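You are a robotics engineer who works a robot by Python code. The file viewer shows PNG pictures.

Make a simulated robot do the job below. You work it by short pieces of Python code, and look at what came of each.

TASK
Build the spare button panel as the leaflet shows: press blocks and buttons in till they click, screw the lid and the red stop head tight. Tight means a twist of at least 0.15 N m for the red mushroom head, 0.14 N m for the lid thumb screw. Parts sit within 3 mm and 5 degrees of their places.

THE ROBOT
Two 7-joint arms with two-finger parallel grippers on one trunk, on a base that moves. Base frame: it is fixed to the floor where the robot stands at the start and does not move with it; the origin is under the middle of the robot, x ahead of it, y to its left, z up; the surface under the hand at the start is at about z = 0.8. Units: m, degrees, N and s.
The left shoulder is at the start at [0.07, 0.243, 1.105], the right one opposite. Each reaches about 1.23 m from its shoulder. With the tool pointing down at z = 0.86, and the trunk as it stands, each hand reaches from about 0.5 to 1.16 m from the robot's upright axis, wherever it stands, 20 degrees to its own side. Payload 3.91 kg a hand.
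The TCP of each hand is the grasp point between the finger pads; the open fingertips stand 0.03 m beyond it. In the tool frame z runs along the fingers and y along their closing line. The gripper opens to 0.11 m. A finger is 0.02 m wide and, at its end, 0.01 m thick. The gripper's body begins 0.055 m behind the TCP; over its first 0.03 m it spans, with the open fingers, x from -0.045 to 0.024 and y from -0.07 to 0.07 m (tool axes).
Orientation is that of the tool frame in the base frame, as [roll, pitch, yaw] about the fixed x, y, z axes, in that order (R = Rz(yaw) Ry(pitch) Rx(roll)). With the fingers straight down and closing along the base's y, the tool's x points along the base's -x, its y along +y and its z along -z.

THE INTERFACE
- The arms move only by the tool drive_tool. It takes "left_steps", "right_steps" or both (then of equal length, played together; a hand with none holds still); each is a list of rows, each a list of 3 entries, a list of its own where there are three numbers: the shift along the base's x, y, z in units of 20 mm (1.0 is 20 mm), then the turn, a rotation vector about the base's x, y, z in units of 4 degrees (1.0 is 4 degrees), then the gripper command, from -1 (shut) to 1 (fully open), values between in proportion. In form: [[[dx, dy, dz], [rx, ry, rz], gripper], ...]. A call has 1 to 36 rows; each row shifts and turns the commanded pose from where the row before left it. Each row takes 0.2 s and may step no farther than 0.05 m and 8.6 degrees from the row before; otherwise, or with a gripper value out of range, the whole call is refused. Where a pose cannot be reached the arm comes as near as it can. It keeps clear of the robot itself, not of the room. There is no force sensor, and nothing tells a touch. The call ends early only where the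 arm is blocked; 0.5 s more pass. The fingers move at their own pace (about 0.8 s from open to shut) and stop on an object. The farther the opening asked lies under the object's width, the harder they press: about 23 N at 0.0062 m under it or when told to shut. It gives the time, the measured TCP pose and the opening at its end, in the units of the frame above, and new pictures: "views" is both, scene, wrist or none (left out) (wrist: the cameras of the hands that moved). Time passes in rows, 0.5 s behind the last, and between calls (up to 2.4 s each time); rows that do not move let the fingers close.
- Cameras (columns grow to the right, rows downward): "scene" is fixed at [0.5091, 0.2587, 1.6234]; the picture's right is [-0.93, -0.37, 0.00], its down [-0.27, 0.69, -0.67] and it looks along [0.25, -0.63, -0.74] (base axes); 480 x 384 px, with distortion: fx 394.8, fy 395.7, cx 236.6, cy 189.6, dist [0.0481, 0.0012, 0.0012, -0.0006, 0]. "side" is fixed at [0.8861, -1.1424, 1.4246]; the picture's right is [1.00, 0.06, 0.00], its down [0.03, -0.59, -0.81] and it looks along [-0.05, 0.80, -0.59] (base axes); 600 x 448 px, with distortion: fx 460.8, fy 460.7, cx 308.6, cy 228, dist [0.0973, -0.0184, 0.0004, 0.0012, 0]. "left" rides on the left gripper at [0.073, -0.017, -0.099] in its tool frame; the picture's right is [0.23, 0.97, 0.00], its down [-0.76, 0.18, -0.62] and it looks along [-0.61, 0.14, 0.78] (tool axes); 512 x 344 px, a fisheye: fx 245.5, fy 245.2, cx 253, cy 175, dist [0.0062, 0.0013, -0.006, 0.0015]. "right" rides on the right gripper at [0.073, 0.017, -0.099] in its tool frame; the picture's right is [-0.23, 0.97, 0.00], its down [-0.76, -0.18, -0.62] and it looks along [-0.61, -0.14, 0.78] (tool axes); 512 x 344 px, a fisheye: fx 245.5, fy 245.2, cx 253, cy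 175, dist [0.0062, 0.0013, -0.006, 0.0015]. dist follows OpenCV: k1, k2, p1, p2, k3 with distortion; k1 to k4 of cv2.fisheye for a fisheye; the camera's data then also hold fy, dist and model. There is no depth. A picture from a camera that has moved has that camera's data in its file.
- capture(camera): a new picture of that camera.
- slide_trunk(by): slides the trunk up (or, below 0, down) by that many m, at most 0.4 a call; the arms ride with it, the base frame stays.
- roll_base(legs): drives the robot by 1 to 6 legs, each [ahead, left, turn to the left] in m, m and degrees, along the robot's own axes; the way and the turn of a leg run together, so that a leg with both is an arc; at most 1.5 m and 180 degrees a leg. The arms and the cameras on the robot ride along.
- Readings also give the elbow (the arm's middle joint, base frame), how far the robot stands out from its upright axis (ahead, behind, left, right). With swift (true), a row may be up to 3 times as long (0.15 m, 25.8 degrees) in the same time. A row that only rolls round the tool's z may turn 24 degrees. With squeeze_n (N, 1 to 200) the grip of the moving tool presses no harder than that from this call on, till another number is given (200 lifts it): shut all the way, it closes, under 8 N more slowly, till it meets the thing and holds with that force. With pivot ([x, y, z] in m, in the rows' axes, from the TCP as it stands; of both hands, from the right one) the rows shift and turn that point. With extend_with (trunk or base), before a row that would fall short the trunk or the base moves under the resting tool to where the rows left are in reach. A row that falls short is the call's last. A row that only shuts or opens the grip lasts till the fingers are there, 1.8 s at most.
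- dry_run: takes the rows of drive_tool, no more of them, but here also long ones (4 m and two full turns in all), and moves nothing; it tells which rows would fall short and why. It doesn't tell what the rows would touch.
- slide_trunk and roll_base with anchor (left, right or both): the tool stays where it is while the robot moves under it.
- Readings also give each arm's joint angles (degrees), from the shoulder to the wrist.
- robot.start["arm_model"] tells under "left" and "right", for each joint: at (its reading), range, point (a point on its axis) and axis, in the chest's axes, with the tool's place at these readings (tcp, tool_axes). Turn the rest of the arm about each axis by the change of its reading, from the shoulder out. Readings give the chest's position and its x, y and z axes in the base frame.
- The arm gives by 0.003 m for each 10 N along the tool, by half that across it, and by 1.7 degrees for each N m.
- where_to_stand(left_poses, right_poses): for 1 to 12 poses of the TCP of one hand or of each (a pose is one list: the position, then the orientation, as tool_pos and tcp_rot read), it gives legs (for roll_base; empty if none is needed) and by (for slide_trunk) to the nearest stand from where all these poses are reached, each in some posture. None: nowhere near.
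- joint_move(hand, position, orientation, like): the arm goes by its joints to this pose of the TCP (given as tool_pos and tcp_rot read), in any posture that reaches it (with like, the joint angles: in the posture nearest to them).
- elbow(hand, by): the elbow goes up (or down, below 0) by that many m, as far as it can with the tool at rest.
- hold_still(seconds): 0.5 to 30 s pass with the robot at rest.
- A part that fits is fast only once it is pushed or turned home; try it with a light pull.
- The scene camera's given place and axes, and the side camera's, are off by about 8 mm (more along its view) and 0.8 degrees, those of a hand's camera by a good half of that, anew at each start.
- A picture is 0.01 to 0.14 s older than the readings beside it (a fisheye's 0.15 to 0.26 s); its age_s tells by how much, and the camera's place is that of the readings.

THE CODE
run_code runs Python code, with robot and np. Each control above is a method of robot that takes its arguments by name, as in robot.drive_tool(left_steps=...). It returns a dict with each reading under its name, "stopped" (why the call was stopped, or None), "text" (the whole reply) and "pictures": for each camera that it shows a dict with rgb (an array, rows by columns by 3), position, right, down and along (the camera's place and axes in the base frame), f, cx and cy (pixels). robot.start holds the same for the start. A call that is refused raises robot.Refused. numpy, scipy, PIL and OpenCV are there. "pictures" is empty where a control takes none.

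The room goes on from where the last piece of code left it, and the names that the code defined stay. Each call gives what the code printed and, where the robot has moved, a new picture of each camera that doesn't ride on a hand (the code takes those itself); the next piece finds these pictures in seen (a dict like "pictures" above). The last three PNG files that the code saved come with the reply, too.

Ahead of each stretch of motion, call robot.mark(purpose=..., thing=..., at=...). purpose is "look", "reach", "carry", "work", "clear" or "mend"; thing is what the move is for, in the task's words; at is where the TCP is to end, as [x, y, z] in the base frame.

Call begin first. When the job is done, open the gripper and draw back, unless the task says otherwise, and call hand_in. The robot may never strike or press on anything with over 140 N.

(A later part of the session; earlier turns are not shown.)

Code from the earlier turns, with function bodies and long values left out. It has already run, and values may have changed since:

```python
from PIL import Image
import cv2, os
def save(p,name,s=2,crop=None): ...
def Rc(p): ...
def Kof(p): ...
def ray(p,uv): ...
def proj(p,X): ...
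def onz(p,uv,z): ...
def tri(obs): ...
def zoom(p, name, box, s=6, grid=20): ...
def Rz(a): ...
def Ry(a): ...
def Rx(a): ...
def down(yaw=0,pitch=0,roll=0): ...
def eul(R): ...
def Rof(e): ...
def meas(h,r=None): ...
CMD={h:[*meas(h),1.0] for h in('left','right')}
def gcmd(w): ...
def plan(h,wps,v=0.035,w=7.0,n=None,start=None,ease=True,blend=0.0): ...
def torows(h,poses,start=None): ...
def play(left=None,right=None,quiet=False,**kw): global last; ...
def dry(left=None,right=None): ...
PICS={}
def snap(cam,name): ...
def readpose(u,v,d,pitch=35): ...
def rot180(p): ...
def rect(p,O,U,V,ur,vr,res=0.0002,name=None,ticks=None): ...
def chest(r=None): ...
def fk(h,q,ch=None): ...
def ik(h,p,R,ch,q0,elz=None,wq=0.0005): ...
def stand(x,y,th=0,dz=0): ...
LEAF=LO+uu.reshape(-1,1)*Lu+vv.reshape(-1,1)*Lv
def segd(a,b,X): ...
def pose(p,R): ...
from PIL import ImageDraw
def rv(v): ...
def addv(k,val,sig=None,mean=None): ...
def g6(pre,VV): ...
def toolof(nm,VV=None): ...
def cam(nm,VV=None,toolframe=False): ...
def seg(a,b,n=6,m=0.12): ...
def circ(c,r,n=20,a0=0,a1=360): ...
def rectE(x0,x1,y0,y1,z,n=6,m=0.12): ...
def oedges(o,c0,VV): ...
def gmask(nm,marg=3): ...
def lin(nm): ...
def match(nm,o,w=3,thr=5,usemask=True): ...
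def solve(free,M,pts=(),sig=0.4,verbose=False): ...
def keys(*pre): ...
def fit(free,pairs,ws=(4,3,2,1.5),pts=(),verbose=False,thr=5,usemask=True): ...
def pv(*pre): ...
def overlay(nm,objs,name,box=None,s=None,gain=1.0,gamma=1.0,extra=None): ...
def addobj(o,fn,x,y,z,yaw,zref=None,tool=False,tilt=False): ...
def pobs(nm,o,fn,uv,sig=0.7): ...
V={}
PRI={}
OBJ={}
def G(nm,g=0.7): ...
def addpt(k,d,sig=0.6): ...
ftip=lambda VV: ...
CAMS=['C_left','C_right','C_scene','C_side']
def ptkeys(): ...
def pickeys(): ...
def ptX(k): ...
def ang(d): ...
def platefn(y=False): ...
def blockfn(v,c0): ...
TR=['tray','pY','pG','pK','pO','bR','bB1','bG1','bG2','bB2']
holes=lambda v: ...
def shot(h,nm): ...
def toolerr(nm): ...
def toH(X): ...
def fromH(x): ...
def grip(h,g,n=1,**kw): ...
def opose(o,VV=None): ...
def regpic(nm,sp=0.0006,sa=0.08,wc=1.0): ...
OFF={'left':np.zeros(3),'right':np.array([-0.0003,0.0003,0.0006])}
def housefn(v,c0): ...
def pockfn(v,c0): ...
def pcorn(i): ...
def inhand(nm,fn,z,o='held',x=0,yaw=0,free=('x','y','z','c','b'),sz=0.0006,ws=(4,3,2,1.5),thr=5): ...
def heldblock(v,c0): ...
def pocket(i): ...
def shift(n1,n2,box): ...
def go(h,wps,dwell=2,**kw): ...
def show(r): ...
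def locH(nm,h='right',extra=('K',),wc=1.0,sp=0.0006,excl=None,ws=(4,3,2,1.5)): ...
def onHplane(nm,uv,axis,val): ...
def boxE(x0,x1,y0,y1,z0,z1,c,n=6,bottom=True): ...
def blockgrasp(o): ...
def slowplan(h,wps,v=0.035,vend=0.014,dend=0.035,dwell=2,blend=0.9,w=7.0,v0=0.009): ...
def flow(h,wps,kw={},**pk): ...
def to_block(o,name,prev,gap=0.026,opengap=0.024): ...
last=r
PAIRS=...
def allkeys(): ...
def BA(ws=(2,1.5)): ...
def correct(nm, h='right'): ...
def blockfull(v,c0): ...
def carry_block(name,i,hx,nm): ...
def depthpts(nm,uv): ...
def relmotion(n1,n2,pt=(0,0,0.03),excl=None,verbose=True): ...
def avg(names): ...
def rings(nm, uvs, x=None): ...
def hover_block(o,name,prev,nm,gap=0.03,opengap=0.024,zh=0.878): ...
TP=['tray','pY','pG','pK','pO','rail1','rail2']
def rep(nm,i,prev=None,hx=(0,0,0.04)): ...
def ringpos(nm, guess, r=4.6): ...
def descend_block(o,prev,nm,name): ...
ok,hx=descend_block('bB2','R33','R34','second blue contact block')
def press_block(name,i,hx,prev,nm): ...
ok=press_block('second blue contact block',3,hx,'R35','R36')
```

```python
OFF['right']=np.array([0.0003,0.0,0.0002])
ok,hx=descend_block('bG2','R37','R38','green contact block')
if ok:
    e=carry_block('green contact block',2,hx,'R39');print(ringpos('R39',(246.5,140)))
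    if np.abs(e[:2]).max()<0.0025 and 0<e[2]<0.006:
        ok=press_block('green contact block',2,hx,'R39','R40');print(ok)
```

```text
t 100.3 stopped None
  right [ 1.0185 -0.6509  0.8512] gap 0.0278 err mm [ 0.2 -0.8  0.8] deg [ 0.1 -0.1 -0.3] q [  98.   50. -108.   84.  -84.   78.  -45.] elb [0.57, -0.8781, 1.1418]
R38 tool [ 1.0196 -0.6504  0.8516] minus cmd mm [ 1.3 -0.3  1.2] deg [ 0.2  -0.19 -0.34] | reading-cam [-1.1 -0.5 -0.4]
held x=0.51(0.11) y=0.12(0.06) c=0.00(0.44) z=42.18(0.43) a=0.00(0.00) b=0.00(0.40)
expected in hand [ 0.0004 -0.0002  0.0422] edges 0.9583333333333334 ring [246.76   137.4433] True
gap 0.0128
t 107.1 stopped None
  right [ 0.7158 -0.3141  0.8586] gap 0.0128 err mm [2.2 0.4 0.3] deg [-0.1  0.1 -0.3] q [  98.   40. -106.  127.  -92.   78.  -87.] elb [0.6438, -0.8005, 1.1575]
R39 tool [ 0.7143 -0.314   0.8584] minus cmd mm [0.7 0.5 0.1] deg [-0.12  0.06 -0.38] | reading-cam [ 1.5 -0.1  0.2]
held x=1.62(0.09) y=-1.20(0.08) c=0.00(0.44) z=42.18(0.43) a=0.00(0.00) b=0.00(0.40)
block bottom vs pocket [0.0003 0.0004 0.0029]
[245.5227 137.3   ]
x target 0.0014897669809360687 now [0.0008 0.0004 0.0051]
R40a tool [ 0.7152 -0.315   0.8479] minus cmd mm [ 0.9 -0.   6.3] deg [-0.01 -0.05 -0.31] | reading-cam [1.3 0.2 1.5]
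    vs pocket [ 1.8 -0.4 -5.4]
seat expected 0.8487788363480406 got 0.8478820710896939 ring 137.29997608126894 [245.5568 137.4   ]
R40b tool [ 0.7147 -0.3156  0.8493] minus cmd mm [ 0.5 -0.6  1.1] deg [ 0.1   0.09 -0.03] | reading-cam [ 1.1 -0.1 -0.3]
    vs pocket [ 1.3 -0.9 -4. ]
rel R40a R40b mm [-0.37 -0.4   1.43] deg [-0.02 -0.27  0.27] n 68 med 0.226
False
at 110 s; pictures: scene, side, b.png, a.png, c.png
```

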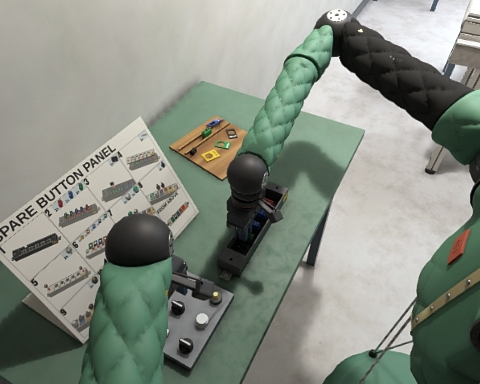

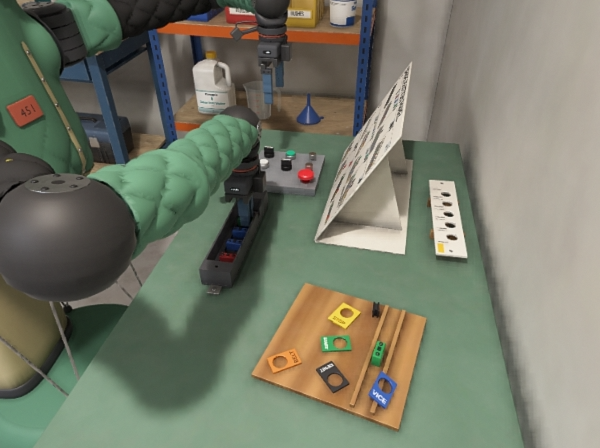

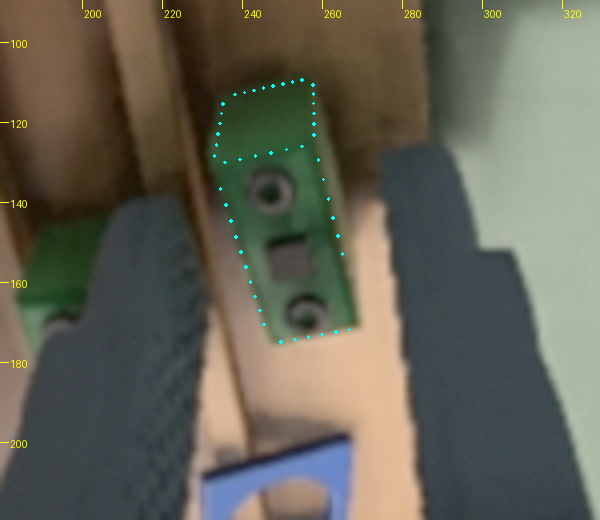

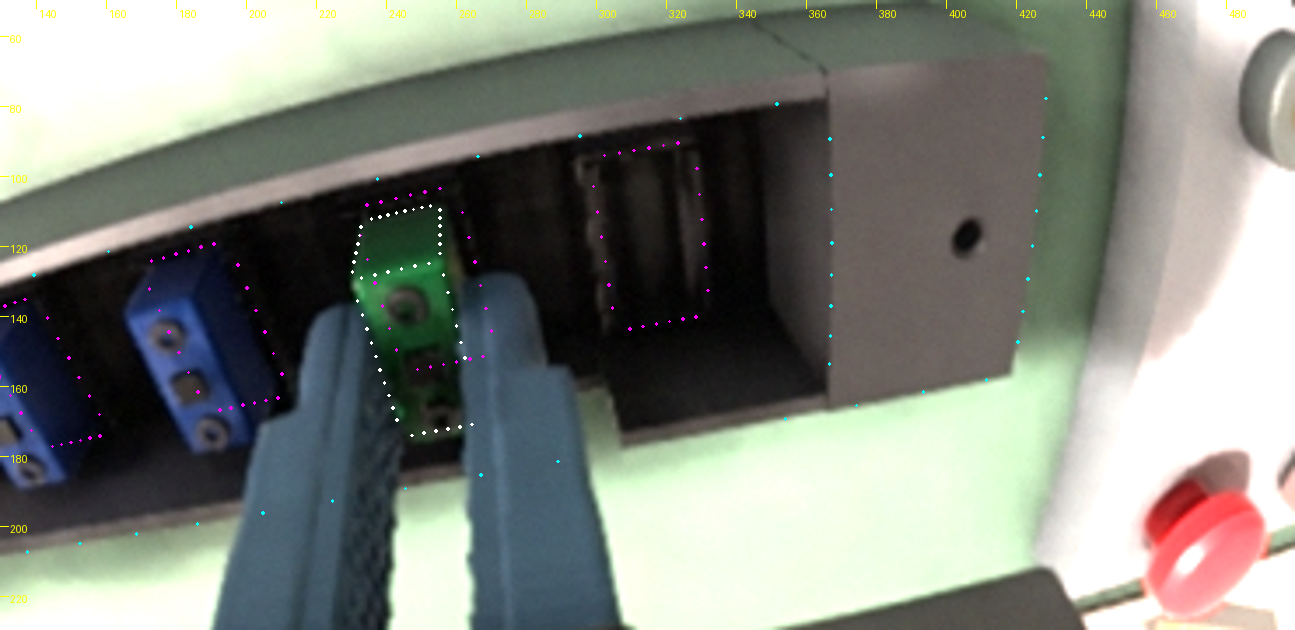

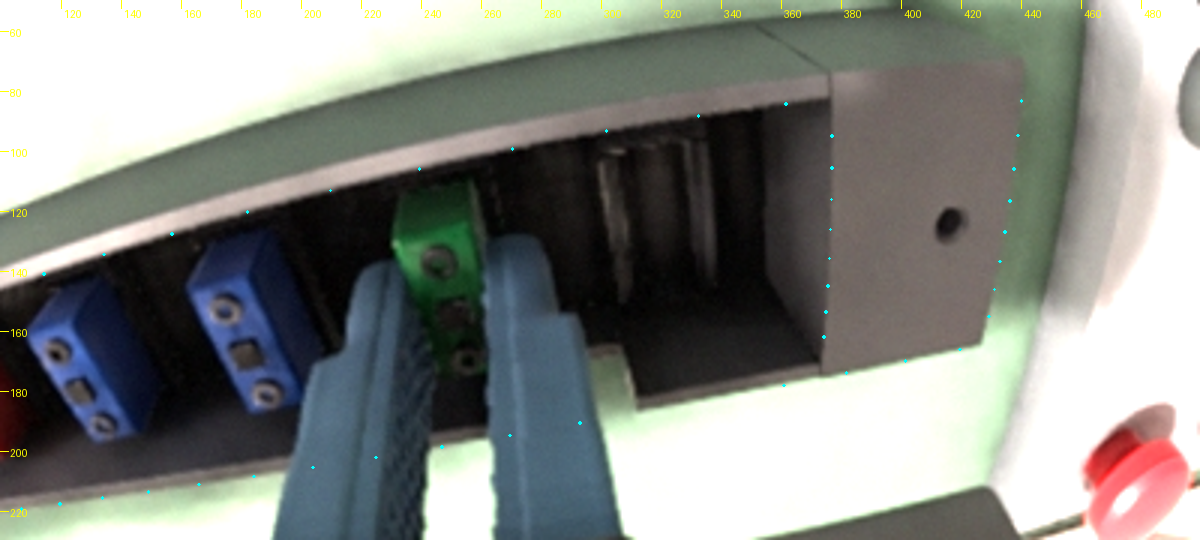

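```python
p1=CMD['right'][0].copy()
robot.mark(purpose='mend',thing='green contact block',at=[p1[0],p1[1],0.858])
go('right',[(np.r_[p1[:2],0.8575],None,None)],n=2,quiet=True)
rep('R41',2,'R40b');print(ringpos('R41',(246,138)))
zoom(np.clip(255*(PICS['R41']['rgb']/255.*4)**0.8,0,255),'b.png',(150,85,350,200),7,10)
overlay('R41',['H','K'],'a.png',(100,50,500,230),3.5,gain=3)
```

```text
R41 tool [ 0.715  -0.3169  0.858 ] minus cmd mm [ 0.8 -1.9  0.5] deg [ 0.09  0.09 -0.02] | reading-cam [0.8 0.4 0.1]
    vs pocket [ 1.8 -2.2  4.7]
rel R40b R41 mm [ 0.24 -1.35  8.86] deg [-0.13 -0.7   0.02] n 71 med 0.374
[245.5567 137.4   ]
at 111 s; pictures: scene, side, b.png, a.png
```

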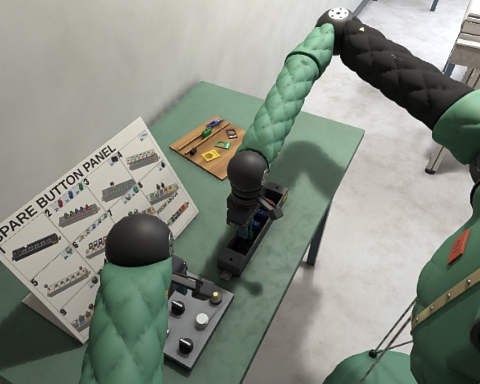

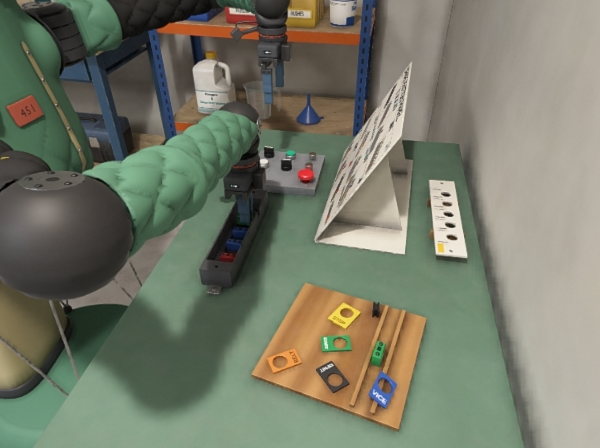

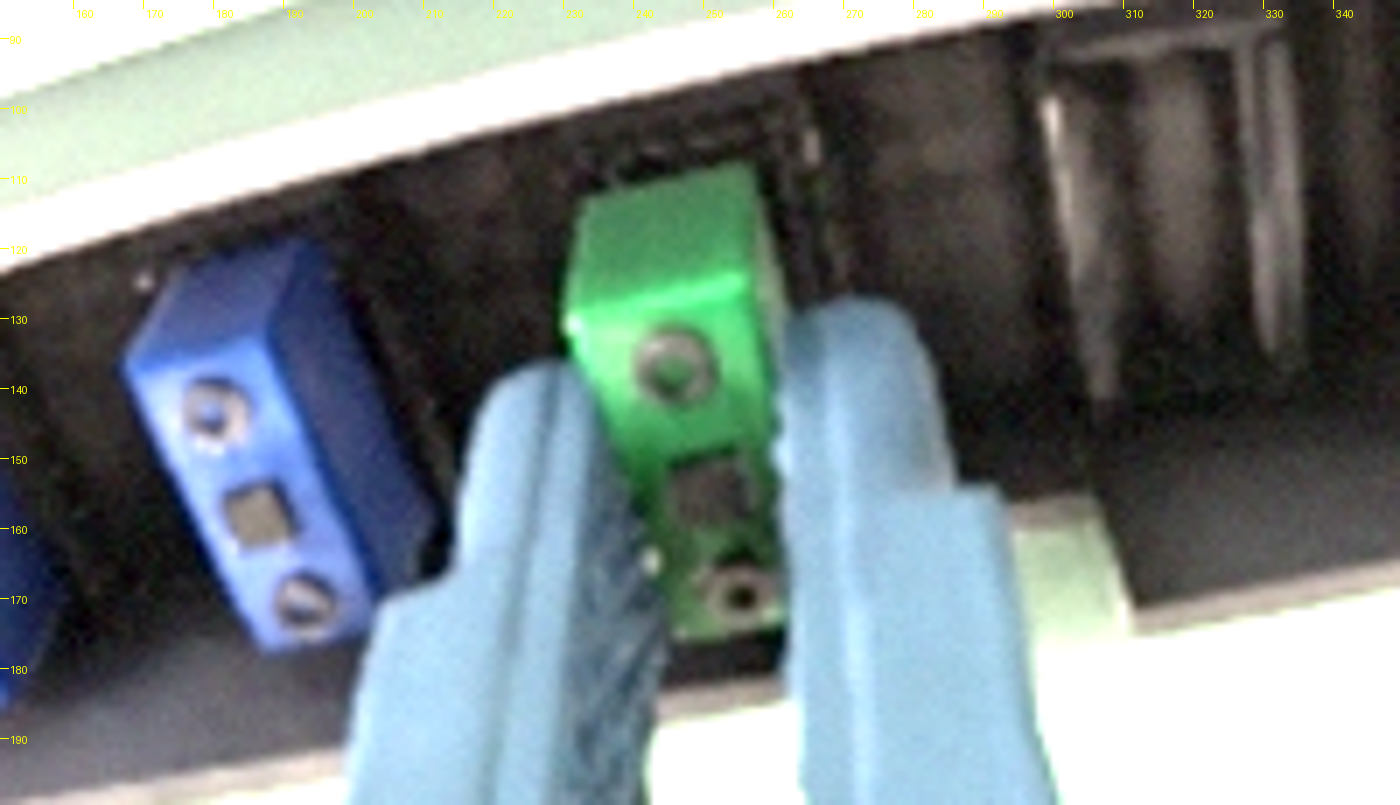

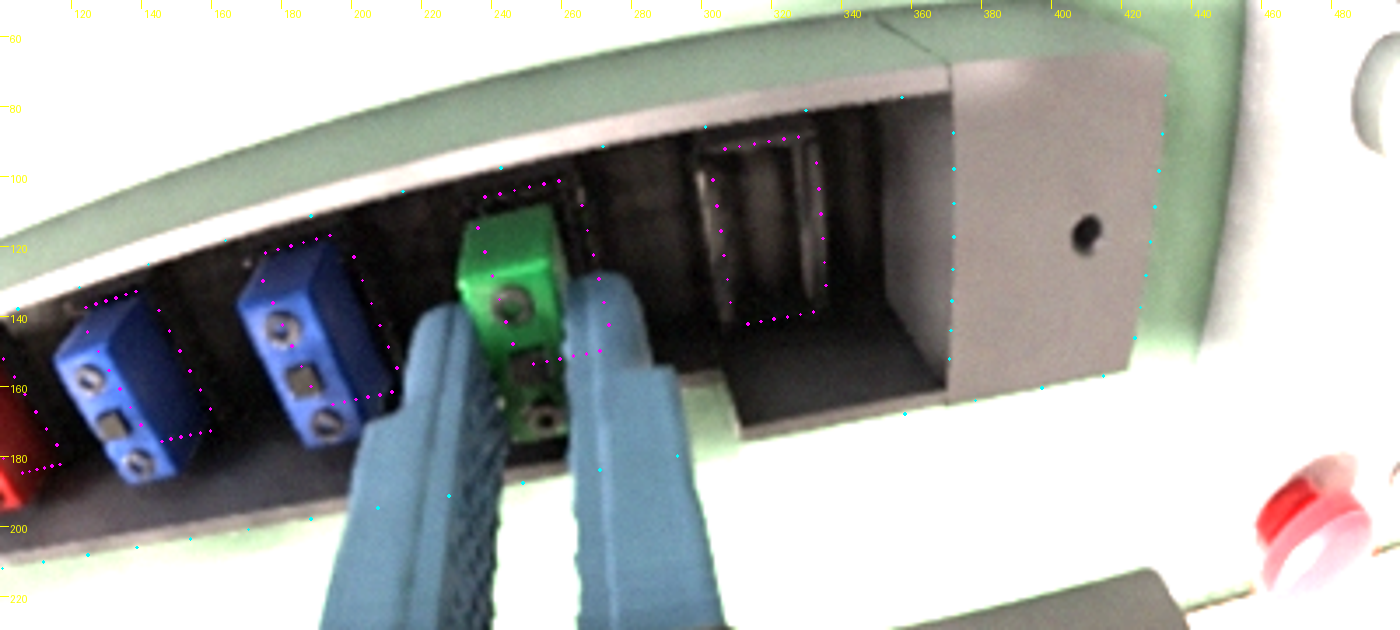

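```python
p1=CMD['right'][0]+Rz(V['H.c'])@np.array([-0.0002,0.0009,0])
go('right',[(np.r_[p1[:2],0.8548],None,None)],n=2,quiet=True)
rep('R42',2,'R41');print(last['right_joint angles'])
```

```text
R42 tool [ 0.7147 -0.3147  0.8551] minus cmd mm [ 0.5 -0.6  0.3] deg [-0.03  0.06 -0.07] | reading-cam [0.6 0.5 0.1]
    vs pocket [ 1.2 -0.2  1.8]
rel R41 R42 mm [-0.4   1.96 -2.94] deg [-0.    0.27 -0.01] n 79 med 0.282
[97.6, 39.6, -105.3, 127.3, -92.1, 78.1, -86.9]
at 112 s; pictures: scene, side
```

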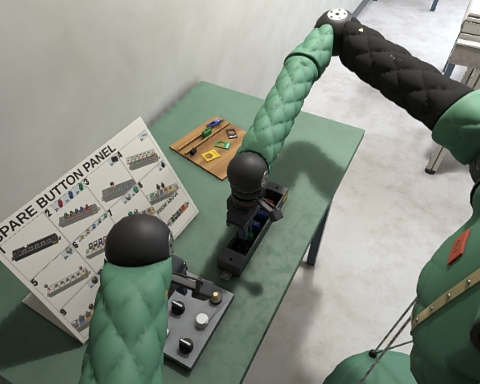

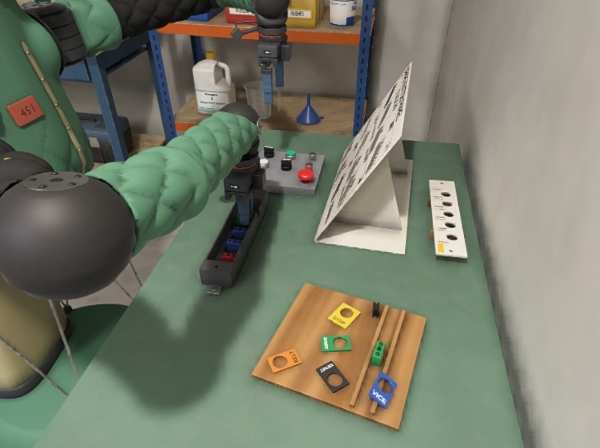

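```python
robot.mark(purpose='work',thing='green contact block',at=[p1[0],p1[1],0.848])
go('right',[(np.r_[p1[:2],0.8405],None,None)],v=0.0035,ease=False,quiet=True)
rep('R43a',2);zt=toolof('R43a')[0][2]
go('right',[(np.r_[p1[:2],zt+0.0002],None,None)],n=6,quiet=True);x=rep('R43b',2,'R43a');print(ringpos('R43b',(246,138)))
```

```text
R43a tool [ 0.7152 -0.3148  0.8477] minus cmd mm [ 1.1 -0.7  7.2] deg [-0.28 -0.26 -0.12] | reading-cam [ 0.8 -0.6  0.1]
    vs pocket [ 2.  -0.3 -5.6]
R43b tool [ 0.7152 -0.3148  0.8477] minus cmd mm [ 1.1 -0.8 -0.2] deg [-0.31 -0.23 -0.13] | reading-cam [ 0.8 -0.6 -0. ]
    vs pocket [ 2.  -0.4 -5.6]
rel R43a R43b mm [-0.06  0.01  0.11] deg [-0.07  0.01 -0.03] n 117 med 0.145
[245.6999 137.5456]
at 115 s; pictures: scene, side
```

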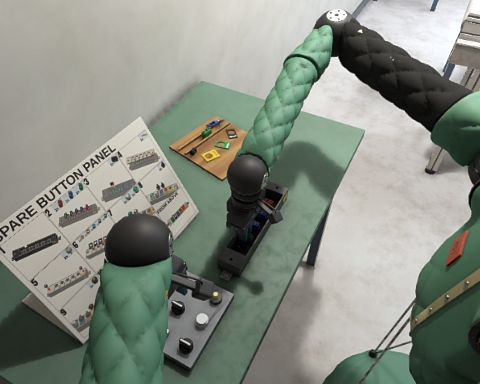

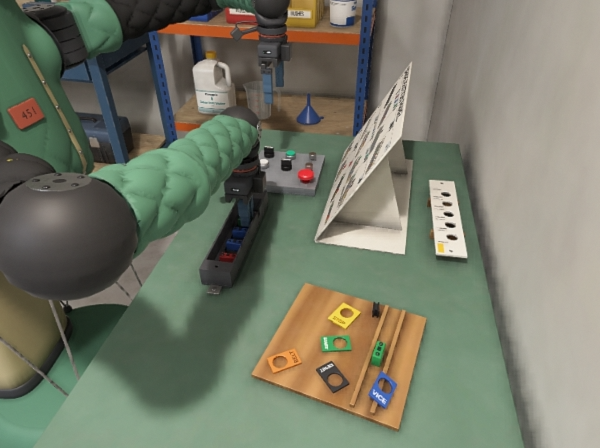

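```python
TR.remove('bG2')
hover_block('bG1','second green contact block','green contact block','R44',gap=0.03)
d=np.hypot(V['bG1.x']-0.9799,V['bG1.y']+0.6558)
if d<0.003:
    ok,hx=descend_block('bG1','R44','R45','second green contact block')
    if ok: e=carry_block('second green contact block',1,hx,'R46');print(ringpos('R46',(246.5,140)))
```

```text
t 121.0 stopped None
  right [ 0.9807 -0.6546  0.8787] gap 0.03 err mm [0.8 1.2 0.7] deg [-0.2 -0.   0.1] q [ 100.   54. -107.   90.  -85.   80.  -39.] elb [0.5443, -0.9047, 1.1524]
R44 tool [ 0.9824 -0.6567  0.8792] minus cmd mm [ 2.4 -0.9  1.2] deg [-0.05  0.04  0.09] | reading-cam [-1.7  2.1 -0.5]
bG1 x=979.93(0.41) y=-655.79(0.43) c=-106.47(0.59)
bG1 x=979.79(0.09) y=-656.43(0.10) c=-109.92(0.49)
t 122.5 stopped None
  right [ 0.9787 -0.6561  0.8488] gap 0.03 err mm [ 1.3 -0.6  0.3] deg [ 0.1 -0.1  0. ] q [  98.   55. -107.   91.  -86.   78.  -36.] elb [0.541, -0.9006, 1.1408]
R45 tool [ 0.9793 -0.6561  0.8496] minus cmd mm [ 2.  -0.6  1.2] deg [ 0.16 -0.13  0.01] | reading-cam [-0.6  0.  -0.8]
held x=-0.46(0.10) y=1.45(0.07) c=0.00(0.44) z=40.17(0.43) a=0.00(0.00) b=0.00(0.40)
expected in hand [-0.0003  0.0005  0.0402] edges 0.9166666666666666 ring [250.1178 140.4   ] True
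gap 0.0128
t 128.7 stopped None
  right [ 0.7188 -0.2738  0.857 ] gap 0.0128 err mm [ 1.5 -0.9  0.7] deg [ 0.   0.3 -0.1] q [  98.   35. -105.  125.  -91.   78.  -84.] elb [0.6675, -0.7651, 1.156]
R46 tool [ 0.7184 -0.2737  0.8564] minus cmd mm [ 1.  -0.8  0.1] deg [ 0.05  0.12 -0.19] | reading-cam [ 0.4 -0.1  0.6]
held x=0.66(0.09) y=-0.74(0.09) c=0.00(0.44) z=40.17(0.43) a=0.00(0.00) b=0.00(0.40)
block bottom vs pocket [ 0.0007 -0.0007  0.0029]
[245.9837 141.5566]
at 129 s; pictures: scene, side, b.png, a.png
```

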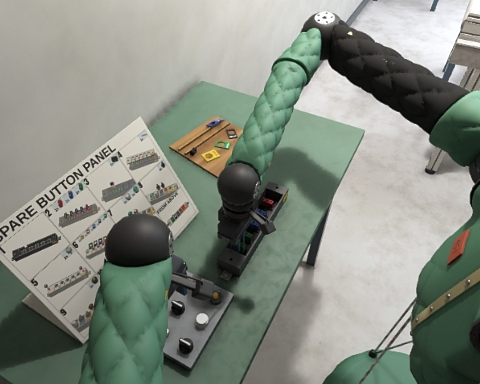

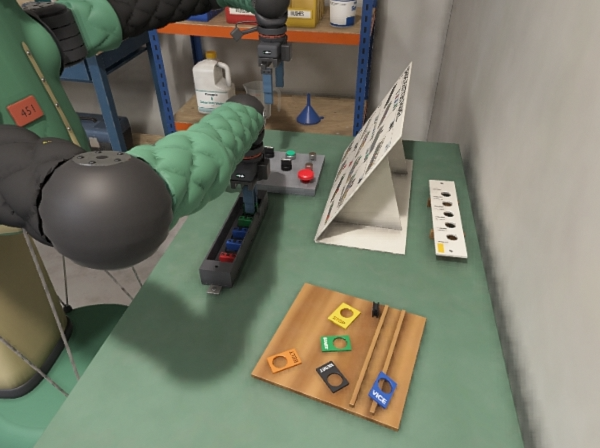

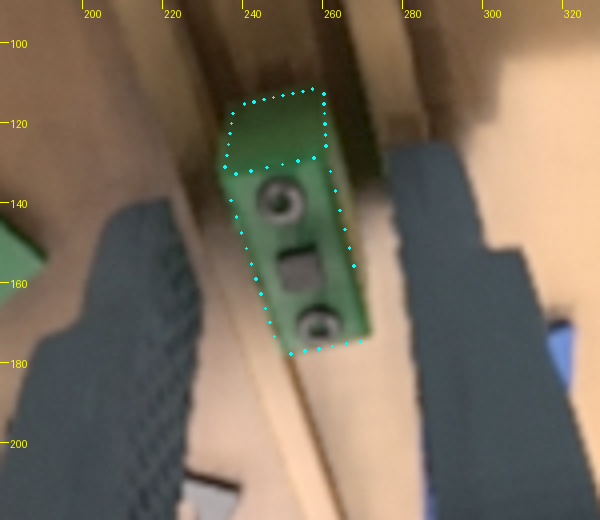

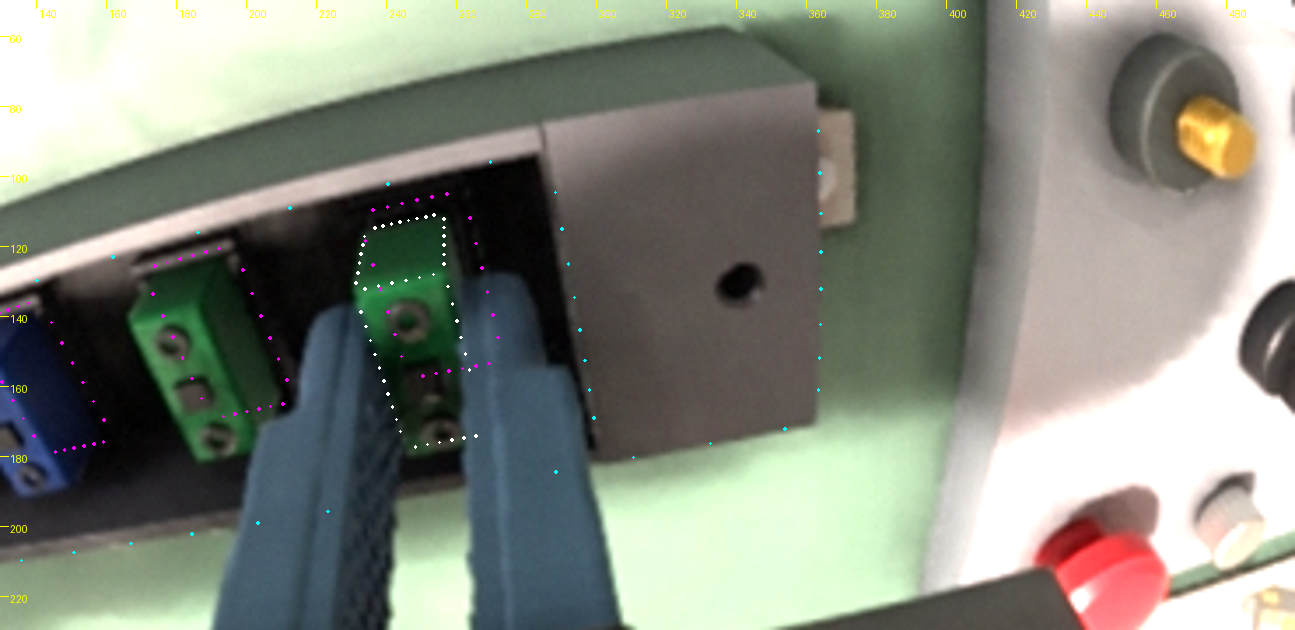

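```python
addv('Hd.hr',0.0033)
OBJ['Hh']=dict(fn=lambda v,c0:[circ((v['Hd.hx'],s*v['Hd.hy'],0),v['Hd.hr'],14) for s in(1,-1)],parent='H')
def pockset(idx):
    def f(v,c0):
        E=[]
        for i in idx: y=v['Kd.y%d'%i];E+=rectE(v['Kd.x']-v['Kd.l'],v['Kd.x']+v['Kd.l'],y-v['Kd.w'],y+v['Kd.w'],v['Kd.z'],6,0.15)
        return E
    return dict(fn=f,parent='H',ridge=1)
OBJ['K1']=pockset([1]);OBJ['K12']=pockset([1,2]);OBJ['K123']=pockset([1,2,3])
for k,v in dict(n0=0.0537,n1=0.0707,nz=-0.0183).items(): addv('Hd.'+k,v)
def notchfn(v,c0):
    w,wi=v['Hd.w'],v['Hd.wi']
    return [seg((w,v['Hd.n0']+0.002,v['Hd.nz']),(w,v['Hd.n1']-0.002,v['Hd.nz']),6),seg((w,v['Hd.n1'],v['Hd.nz']),(w,v['Hd.n1'],0),6),seg((wi,v['Hd.n0'],v['Hd.nz']),(wi,v['Hd.n0'],0),6)]
OBJ['Hn']=dict(fn=notchfn,parent='H')
def housefn(v,c0):
    w,l,wi=v['Hd.w'],v['Hd.l'],v['Hd.wi']
    E=[seg((-w,s*l,0),(w,s*l,0),10) for s in(1,-1)]
    E+=[seg((-wi,y,0),(wi,y,0),10) for y in(v['Hd.li'],-v['Hd.li0'])]
    if c0[0]<0.02: E+=[seg((w,-0.14,0),(w,0.048,0),22,0),seg((w,0.076,0),(w,0.14,0),8,0),seg((-wi,-0.11,0),(-wi,0.1,0),24,0)]
    else: E+=[seg((-w,-0.14,0),(-w,0.14,0),18,0),seg((w,-0.14,0),(w,0.048,0),16,0)]
    return E
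OBJ['H']['fn']=housefn
for n in('R16','R35','R39','R46'):
    for s in 'xyz': PRI['P_%s.%s'%(n,s)]=(PRI['P_%s.%s'%(n,s)][0],0.0008)
PAIRS+=[(n,'H') for n in('R16','R35','R39','R46')]+[('R16','K123'),('R35','K12'),('R39','K1')]+[(n,'Hh') for n in('R6','R8','R11','R35','R39','R46')]+[(n,'Hn') for n in('R8','R16','R35')]
PAIRS+=[(n,o) for n in('R33','R37','R44') for o in('tray','pY','pG','pO')]
BA((3,2,1.5));pv(*CAMS,'F','Z','H','Hd','Kd');[toolerr(n) for n in('R8','R16','R33','R35','R37','R39','R44','R46')]
t,R=toolof('R46');print(toH(t+R@np.array([0,0,0.04]))-toH(pocket(1)))
overlay('R46',['H','Hh'],'a.png',(100,50,500,230),3.5,gain=2);overlay('R35',['H','Hh','Hn','K12'],'b.png',(100,50,500,230),3.5,gain=2)
```

```text
C_left x=-16.15(0.45) y=1.20(0.41) z=12.10(1.58) a=0.12(0.14) b=0.08(0.20) c=0.02(0.10)
C_right x=-0.49(0.20) y=1.80(0.17) z=5.34(1.55) a=0.49(0.03) b=0.13(0.04) c=0.29(0.06)
C_scene x=8.10(1.50) y=0.59(1.20) z=10.25(2.53) a=-1.08(0.09) b=0.04(0.08) c=-0.20(0.06)
C_side x=6.45(1.15) y=10.89(0.71) z=-5.94(1.85) a=-0.43(0.06) b=-0.38(0.07) c=-0.14(0.06)
F z=26.14(1.55) w=9.50(0.09)
Z table=802.00(0.00) tray=809.70(1.55)
H x=702.88(0.31) y=-356.41(0.28) c=-6.24(0.06) z=841.24(1.55)
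Hd w=29.25(0.11) l=145.64(0.18) h=38.00(2.00) wi=26.10(0.11) li=107.97(0.15) hy=132.44(0.17) hx=-0.69(0.11) li0=117.43(0.15) hr=2.78(0.03) n0=54.88(0.20) n1=71.26(0.16) nz=-18.22(0.16)
Kd y1=84.29(0.16) y2=42.48(0.13) y3=0.61(0.11) y4=-41.66(0.11) y5=-85.49(0.16) x=5.41(0.13) l=17.57(0.04) w=9.30(0.03) z=-27.21(0.17)
R8 tool [ 0.6993 -0.4427  0.8519] minus cmd mm [-0.4 -0.4  1.2] deg [ 0.14  0.22 -0.17] | reading-cam [0.2 0.2 1.2]
R16 tool [ 0.7048 -0.3979  0.8535] minus cmd mm [-0.7  0.3  1.8] deg [ 0.06 -0.11 -0.09] | reading-cam [ 0.7 -0.   0.6]
R33 tool [ 1.0428 -0.5874  0.879 ] minus cmd mm [-0.4 -0.9  1. ] deg [ 0.14  0.26 -0.08] | reading-cam [-0.8 -0.1  0.9]
R35 tool [ 0.7095 -0.3561  0.855 ] minus cmd mm [ 0.8  0.  -0.1] deg [-0.18  0.01 -0.02] | reading-cam [ 0.6 -0.4 -0.6]
R37 tool [ 1.0198 -0.648   0.8771] minus cmd mm [ 0.2  1.  -0.9] deg [ 0.05 -0.2   0.06] | reading-cam [ 0.4 -0.4 -0.7]
R39 tool [ 0.7144 -0.314   0.8583] minus cmd mm [0.8 0.5 0. ] deg [-0.15  0.03 -0.38] | reading-cam [ 1.4 -0.1  0.3]
R44 tool [ 0.9814 -0.6563  0.8791] minus cmd mm [ 1.4 -0.5  1.1] deg [-0.21 -0.06  0.06] | reading-cam [-0.7  1.7 -0.4]
R46 tool [ 0.7184 -0.2738  0.8562] minus cmd mm [ 1.1 -0.9 -0.1] deg [ 0.01  0.15 -0.21] | reading-cam [ 0.4 -0.   0.8]
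[ 0.0009 -0.0005  0.0022]
at 129 s; pictures: a.png, b.png
```

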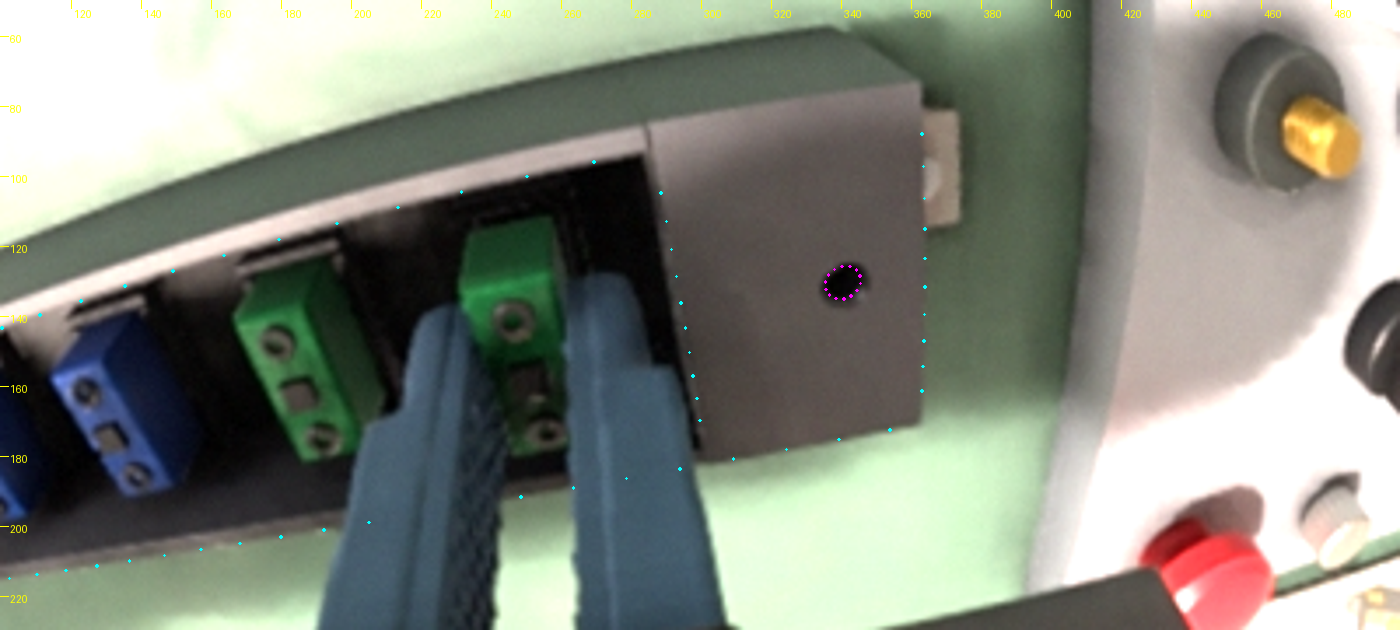

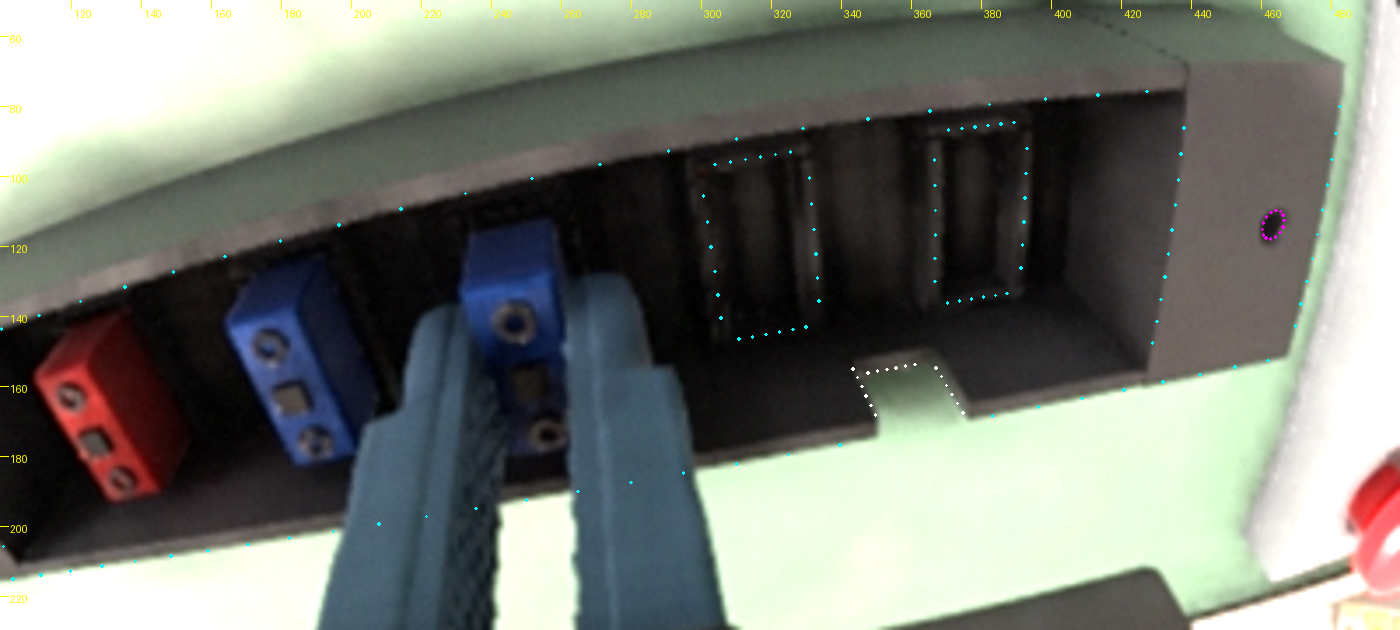

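```python
def locH(nm,h='right',extra=('Hh',),wc=1.0,sp=0.0008,excl=None,ws=(4,3,2,1.5),base=('H',)):
    p=snap(h,nm);regpic(nm,sp=sp,wc=wc)
    if wc==0: 
        for s in 'xyz': PRI['P_%s.%s'%(nm,s)]=(V['P_%s.%s'%(nm,s)],0.002)
        for s in 'abc': PRI['P_%s.%s'%(nm,s)]=(V['P_%s.%s'%(nm,s)],0.15)
    p['excl']=excl if excl is not None else [(228,105,264,186)]
    fit(keys('P_'+nm),[(nm,o) for o in tuple(base)+tuple(extra)],ws=ws,thr=3);toolerr(nm);return toolof(nm)
p1=CMD['right'][0].copy()
robot.mark(purpose='work',thing='second green contact block',at=[p1[0],p1[1],0.8467])
go('right',[(np.r_[p1[:2],0.8394],None,None)],v=0.0035,ease=False,quiet=True)
rep('R47a',1);zt=toolof('R47a')[0][2];print(relmotion('R46','R47a')[2]+1e3*toolof('R46')[0][2])
if zt<0.8475:
    go('right',[(np.r_[p1[:2],zt+0.0002],None,None)],n=6,quiet=True);x=rep('R47b',1,'R47a');print(ringpos('R47b',(246,141)))
    zoom(np.clip(255*(PICS['R47b']['rgb']/255.*3)**0.8,0,255),'b.png',(60,95,310,225),5,10)
```

```text
R47a tool [ 0.719  -0.2736  0.8456] minus cmd mm [ 1.7 -0.7  6.2] deg [-0.03 -0.04 -0.2 ] | reading-cam [ 0.7  1.3 -0.2]
    vs pocket [ 1.6 -0.2 -8.4]
rel R46 R47a mm [  0.71   0.05 -11.05] deg [ 0.19  1.16 -0.07] n 76 med 0.478
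845.1553733889616
R47b tool [ 0.719  -0.2737  0.8457] minus cmd mm [ 1.7 -0.8 -0.1] deg [ 0.01  0.03 -0.22] | reading-cam [ 0.7  1.4 -0.3]
    vs pocket [ 1.6 -0.3 -8.3]
rel R47a R47b mm [-0.05  0.01  0.1 ] deg [ 0.03 -0.   -0.01] n 117 med 0.126
[246.4316 141.5684]
at 132 s; pictures: scene, side, b.png
```

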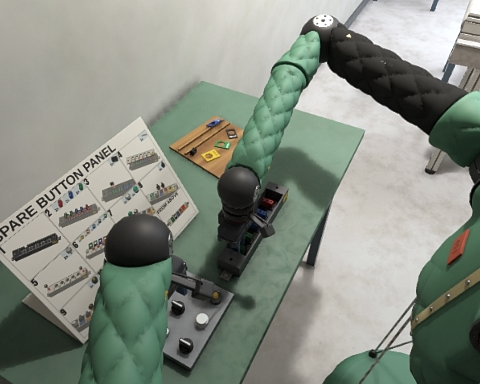

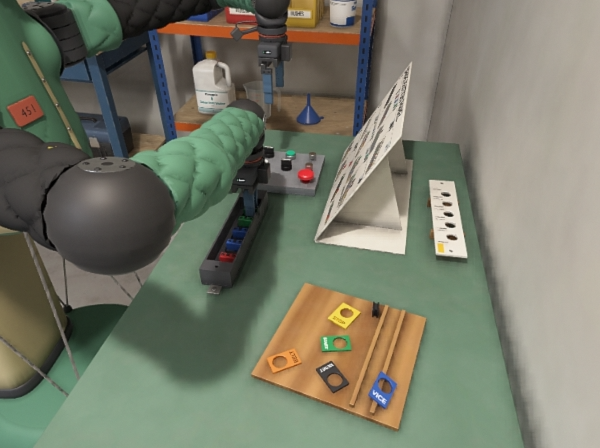

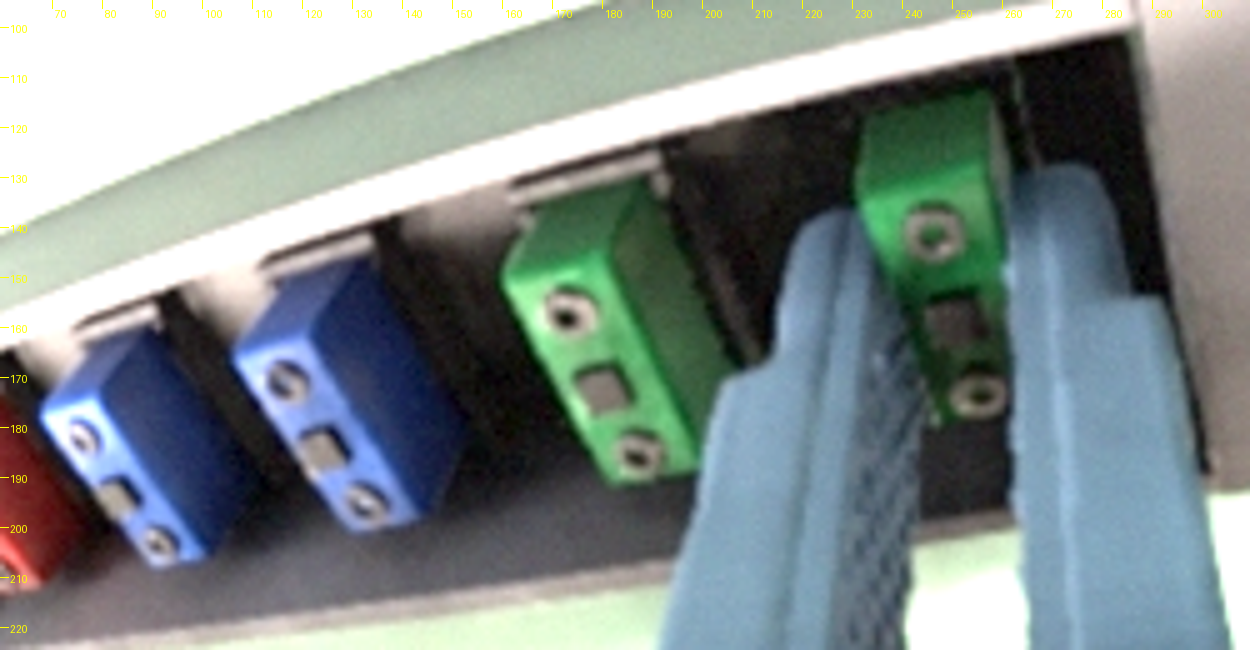

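```python
Xg=np.array([0.982,-0.562,0.818])
def tiles(names,X,half=0.025,name='a.png',size=380,gain=2.0,objs=(),cols=4):
    ims=[]
    for n in names:
        c=cam(n);u=proj(c,X)[0];d=np.linalg.norm(c['position']-X);hp=int(np.ceil(half/d*c['f']*1.1))
        box=(int(u[0])-hp,int(u[1])-hp,int(u[0])+hp,int(u[1])+hp)
        if objs: overlay(n,objs,'tmp.png',box,size/(2*hp),gain=gain,gamma=0.8)
        else: zoom(np.clip(255*(PICS[n]['rgb']/255.*gain)**0.8,0,255),'tmp.png',box,size/(2*hp),10)
        im=Image.open('tmp.png').copy();ImageDraw.Draw(im).text((size-50,size-15),n,fill=(255,0,0));ims.append(im)
    os.remove('tmp.png')
    W=Image.new('RGB',(size*min(cols,len(ims)),size*((len(ims)+cols-1)//cols)))
    for i,m in enumerate(ims): W.paste(m,(size*(i%cols),size*(i//cols)))
    W.save(name)
tiles(['R2','R33','R34','R37','R44','R13','sd0','R1'],Xg,0.022)
```

```text
at 132 s; pictures: a.png
```

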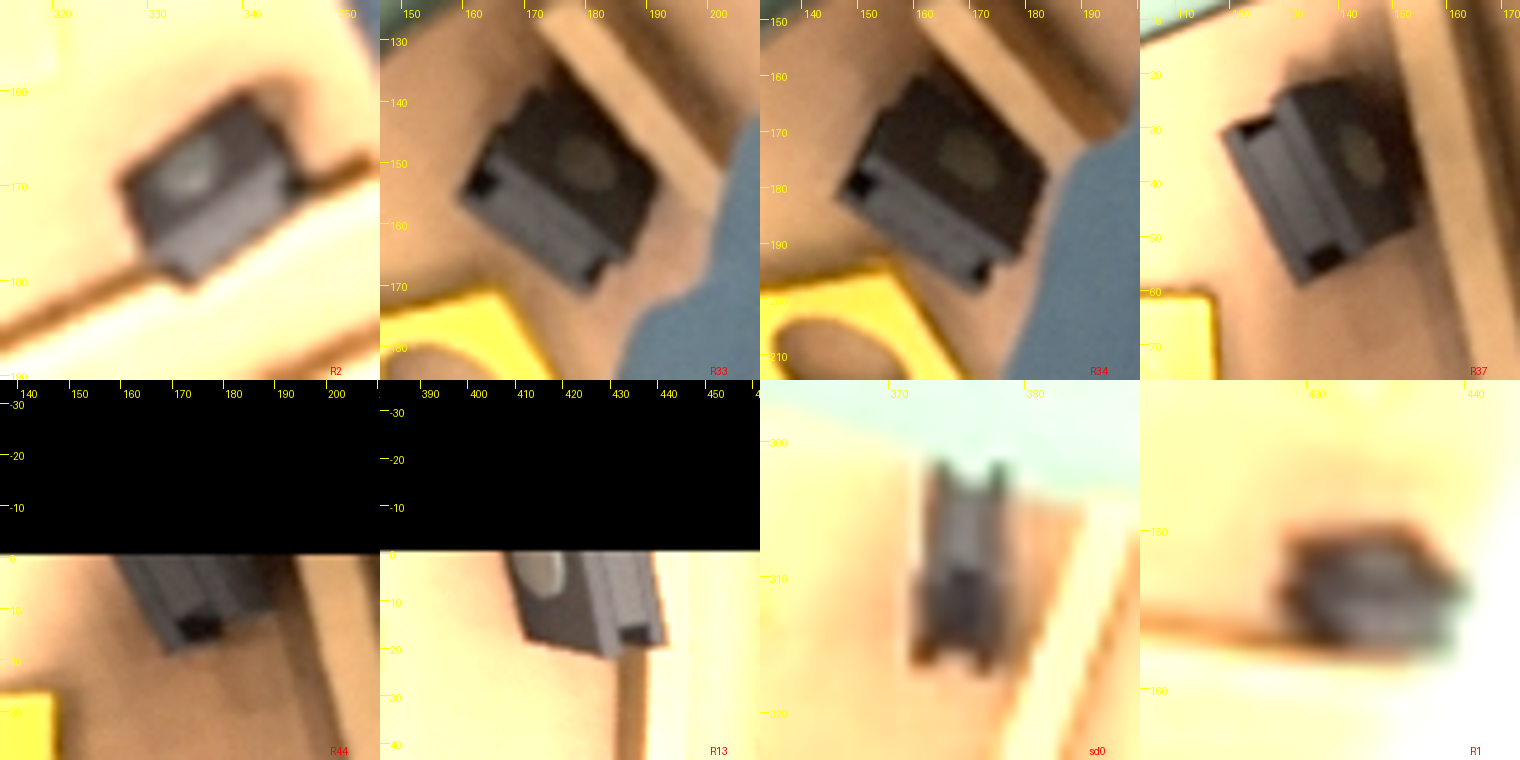

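```python
for k,v in dict(l=0.011,w=0.0048,h=0.02).items(): addv('Gd.'+k,v)
def gromfn(v,c0): return boxE(-v['Gd.l'],v['Gd.l'],-v['Gd.w'],v['Gd.w'],0,v['Gd.h'],c0,6)
def gcorn(*s): return lambda v:np.array([(a*v['Gd.l'],b*v['Gd.w'],c*v['Gd.h']) for a,b,c in s])
addobj('G',gromfn,0.982,-0.562,None,-95,zref='Z.tray')
GO=[pobs('R37','G',gcorn((-1,-1,1),(1,-1,1),(1,1,1),(1,1,0),(-1,1,0)),[(118.5,30.5),(133,59),(144.5,53),(154.5,48.5),(141,20.5)]),
pobs('R33','G',gcorn((-1,-1,1),(1,-1,1),(1,1,1),(1,1,0),(-1,1,0)),[(159.7,155.7),(180,171.5),(186.5,166),(192.3,153),(172.5,138)]),
pobs('R2','G',gcorn((1,-1,0),(-1,-1,0),(1,1,1)),[(327,169.8),(340.7,160.3),(334.5,181)]),
pobs('R13','G',gcorn((1,-1,0),(1,-1,1),(1,1,1)),[(411.5,17.7),(428.5,22),(440.5,18.7)])]
solve(keys('G','Gd'),[],GO);pv('G','Gd')
tiles(['R2','R33','R37','R13'],Xg,0.022,'b.png',objs=['G'])
p,R,g=CMD['right'];t,_=opose('G');Rg=down(V['G.c']);ph=np.r_[t[:2],0.876]
robot.mark(purpose='clear',thing='second green contact block',at=[p[0],p[1],0.9])
grip('right',gcmd(0.0185),quiet=True)
robot.mark(purpose='reach',thing='grommet',at=[t[0],t[1],0.85])
pl=slowplan('right',[(np.r_[p[:2],0.915],None,None),(np.array([0.80,-0.47,0.915]),down(-50),None),(np.r_[t[:2],0.905],Rg,None),(ph,None,None)],blend=1.0,w=8,dend=0.015)
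pl=[(a,b,gcmd(0.03) if i>5 else c) for i,(a,b,c) in enumerate(pl)]
print('leaflet clearance of camera',min(np.linalg.norm(LEAF+[0.008,-0.009,0]-(a+b@np.array([0.085,0.017,-0.1])),axis=1).min() for a,b,c in pl))
play(right=pl)
shot('right','R48');fit(keys('P_R48'),[('R48',k) for k in TP],ws=(4,3,2,1.5));toolerr('R48')
overlay('R48',['G'],'a.png',(200,80,300,170),9,gain=2,gamma=0.8)
```

```text
G x=982.26(0.17) y=-559.61(0.15) c=-96.37(0.80)
Gd l=10.49(0.15) w=4.22(0.15) h=17.36(0.29)
leaflet clearance of camera 0.08055885321437697
t 137.0 stopped None
  right [ 0.9834 -0.5616  0.8774] gap 0.0302 err mm [ 1.1 -2.   1.4] deg [ 0.1 -0.  -0. ] q [  99.   49. -106.   93.  -85.   80.  -41.] elb [0.5815, -0.8664, 1.1534]
R48 tool [ 0.9838 -0.5611  0.8781] minus cmd mm [ 1.6 -1.5  2.1] deg [0.07 0.   0.11] | reading-cam [-0.4 -0.5 -0.7]
at 137 s; pictures: scene, side, b.png, a.png
```

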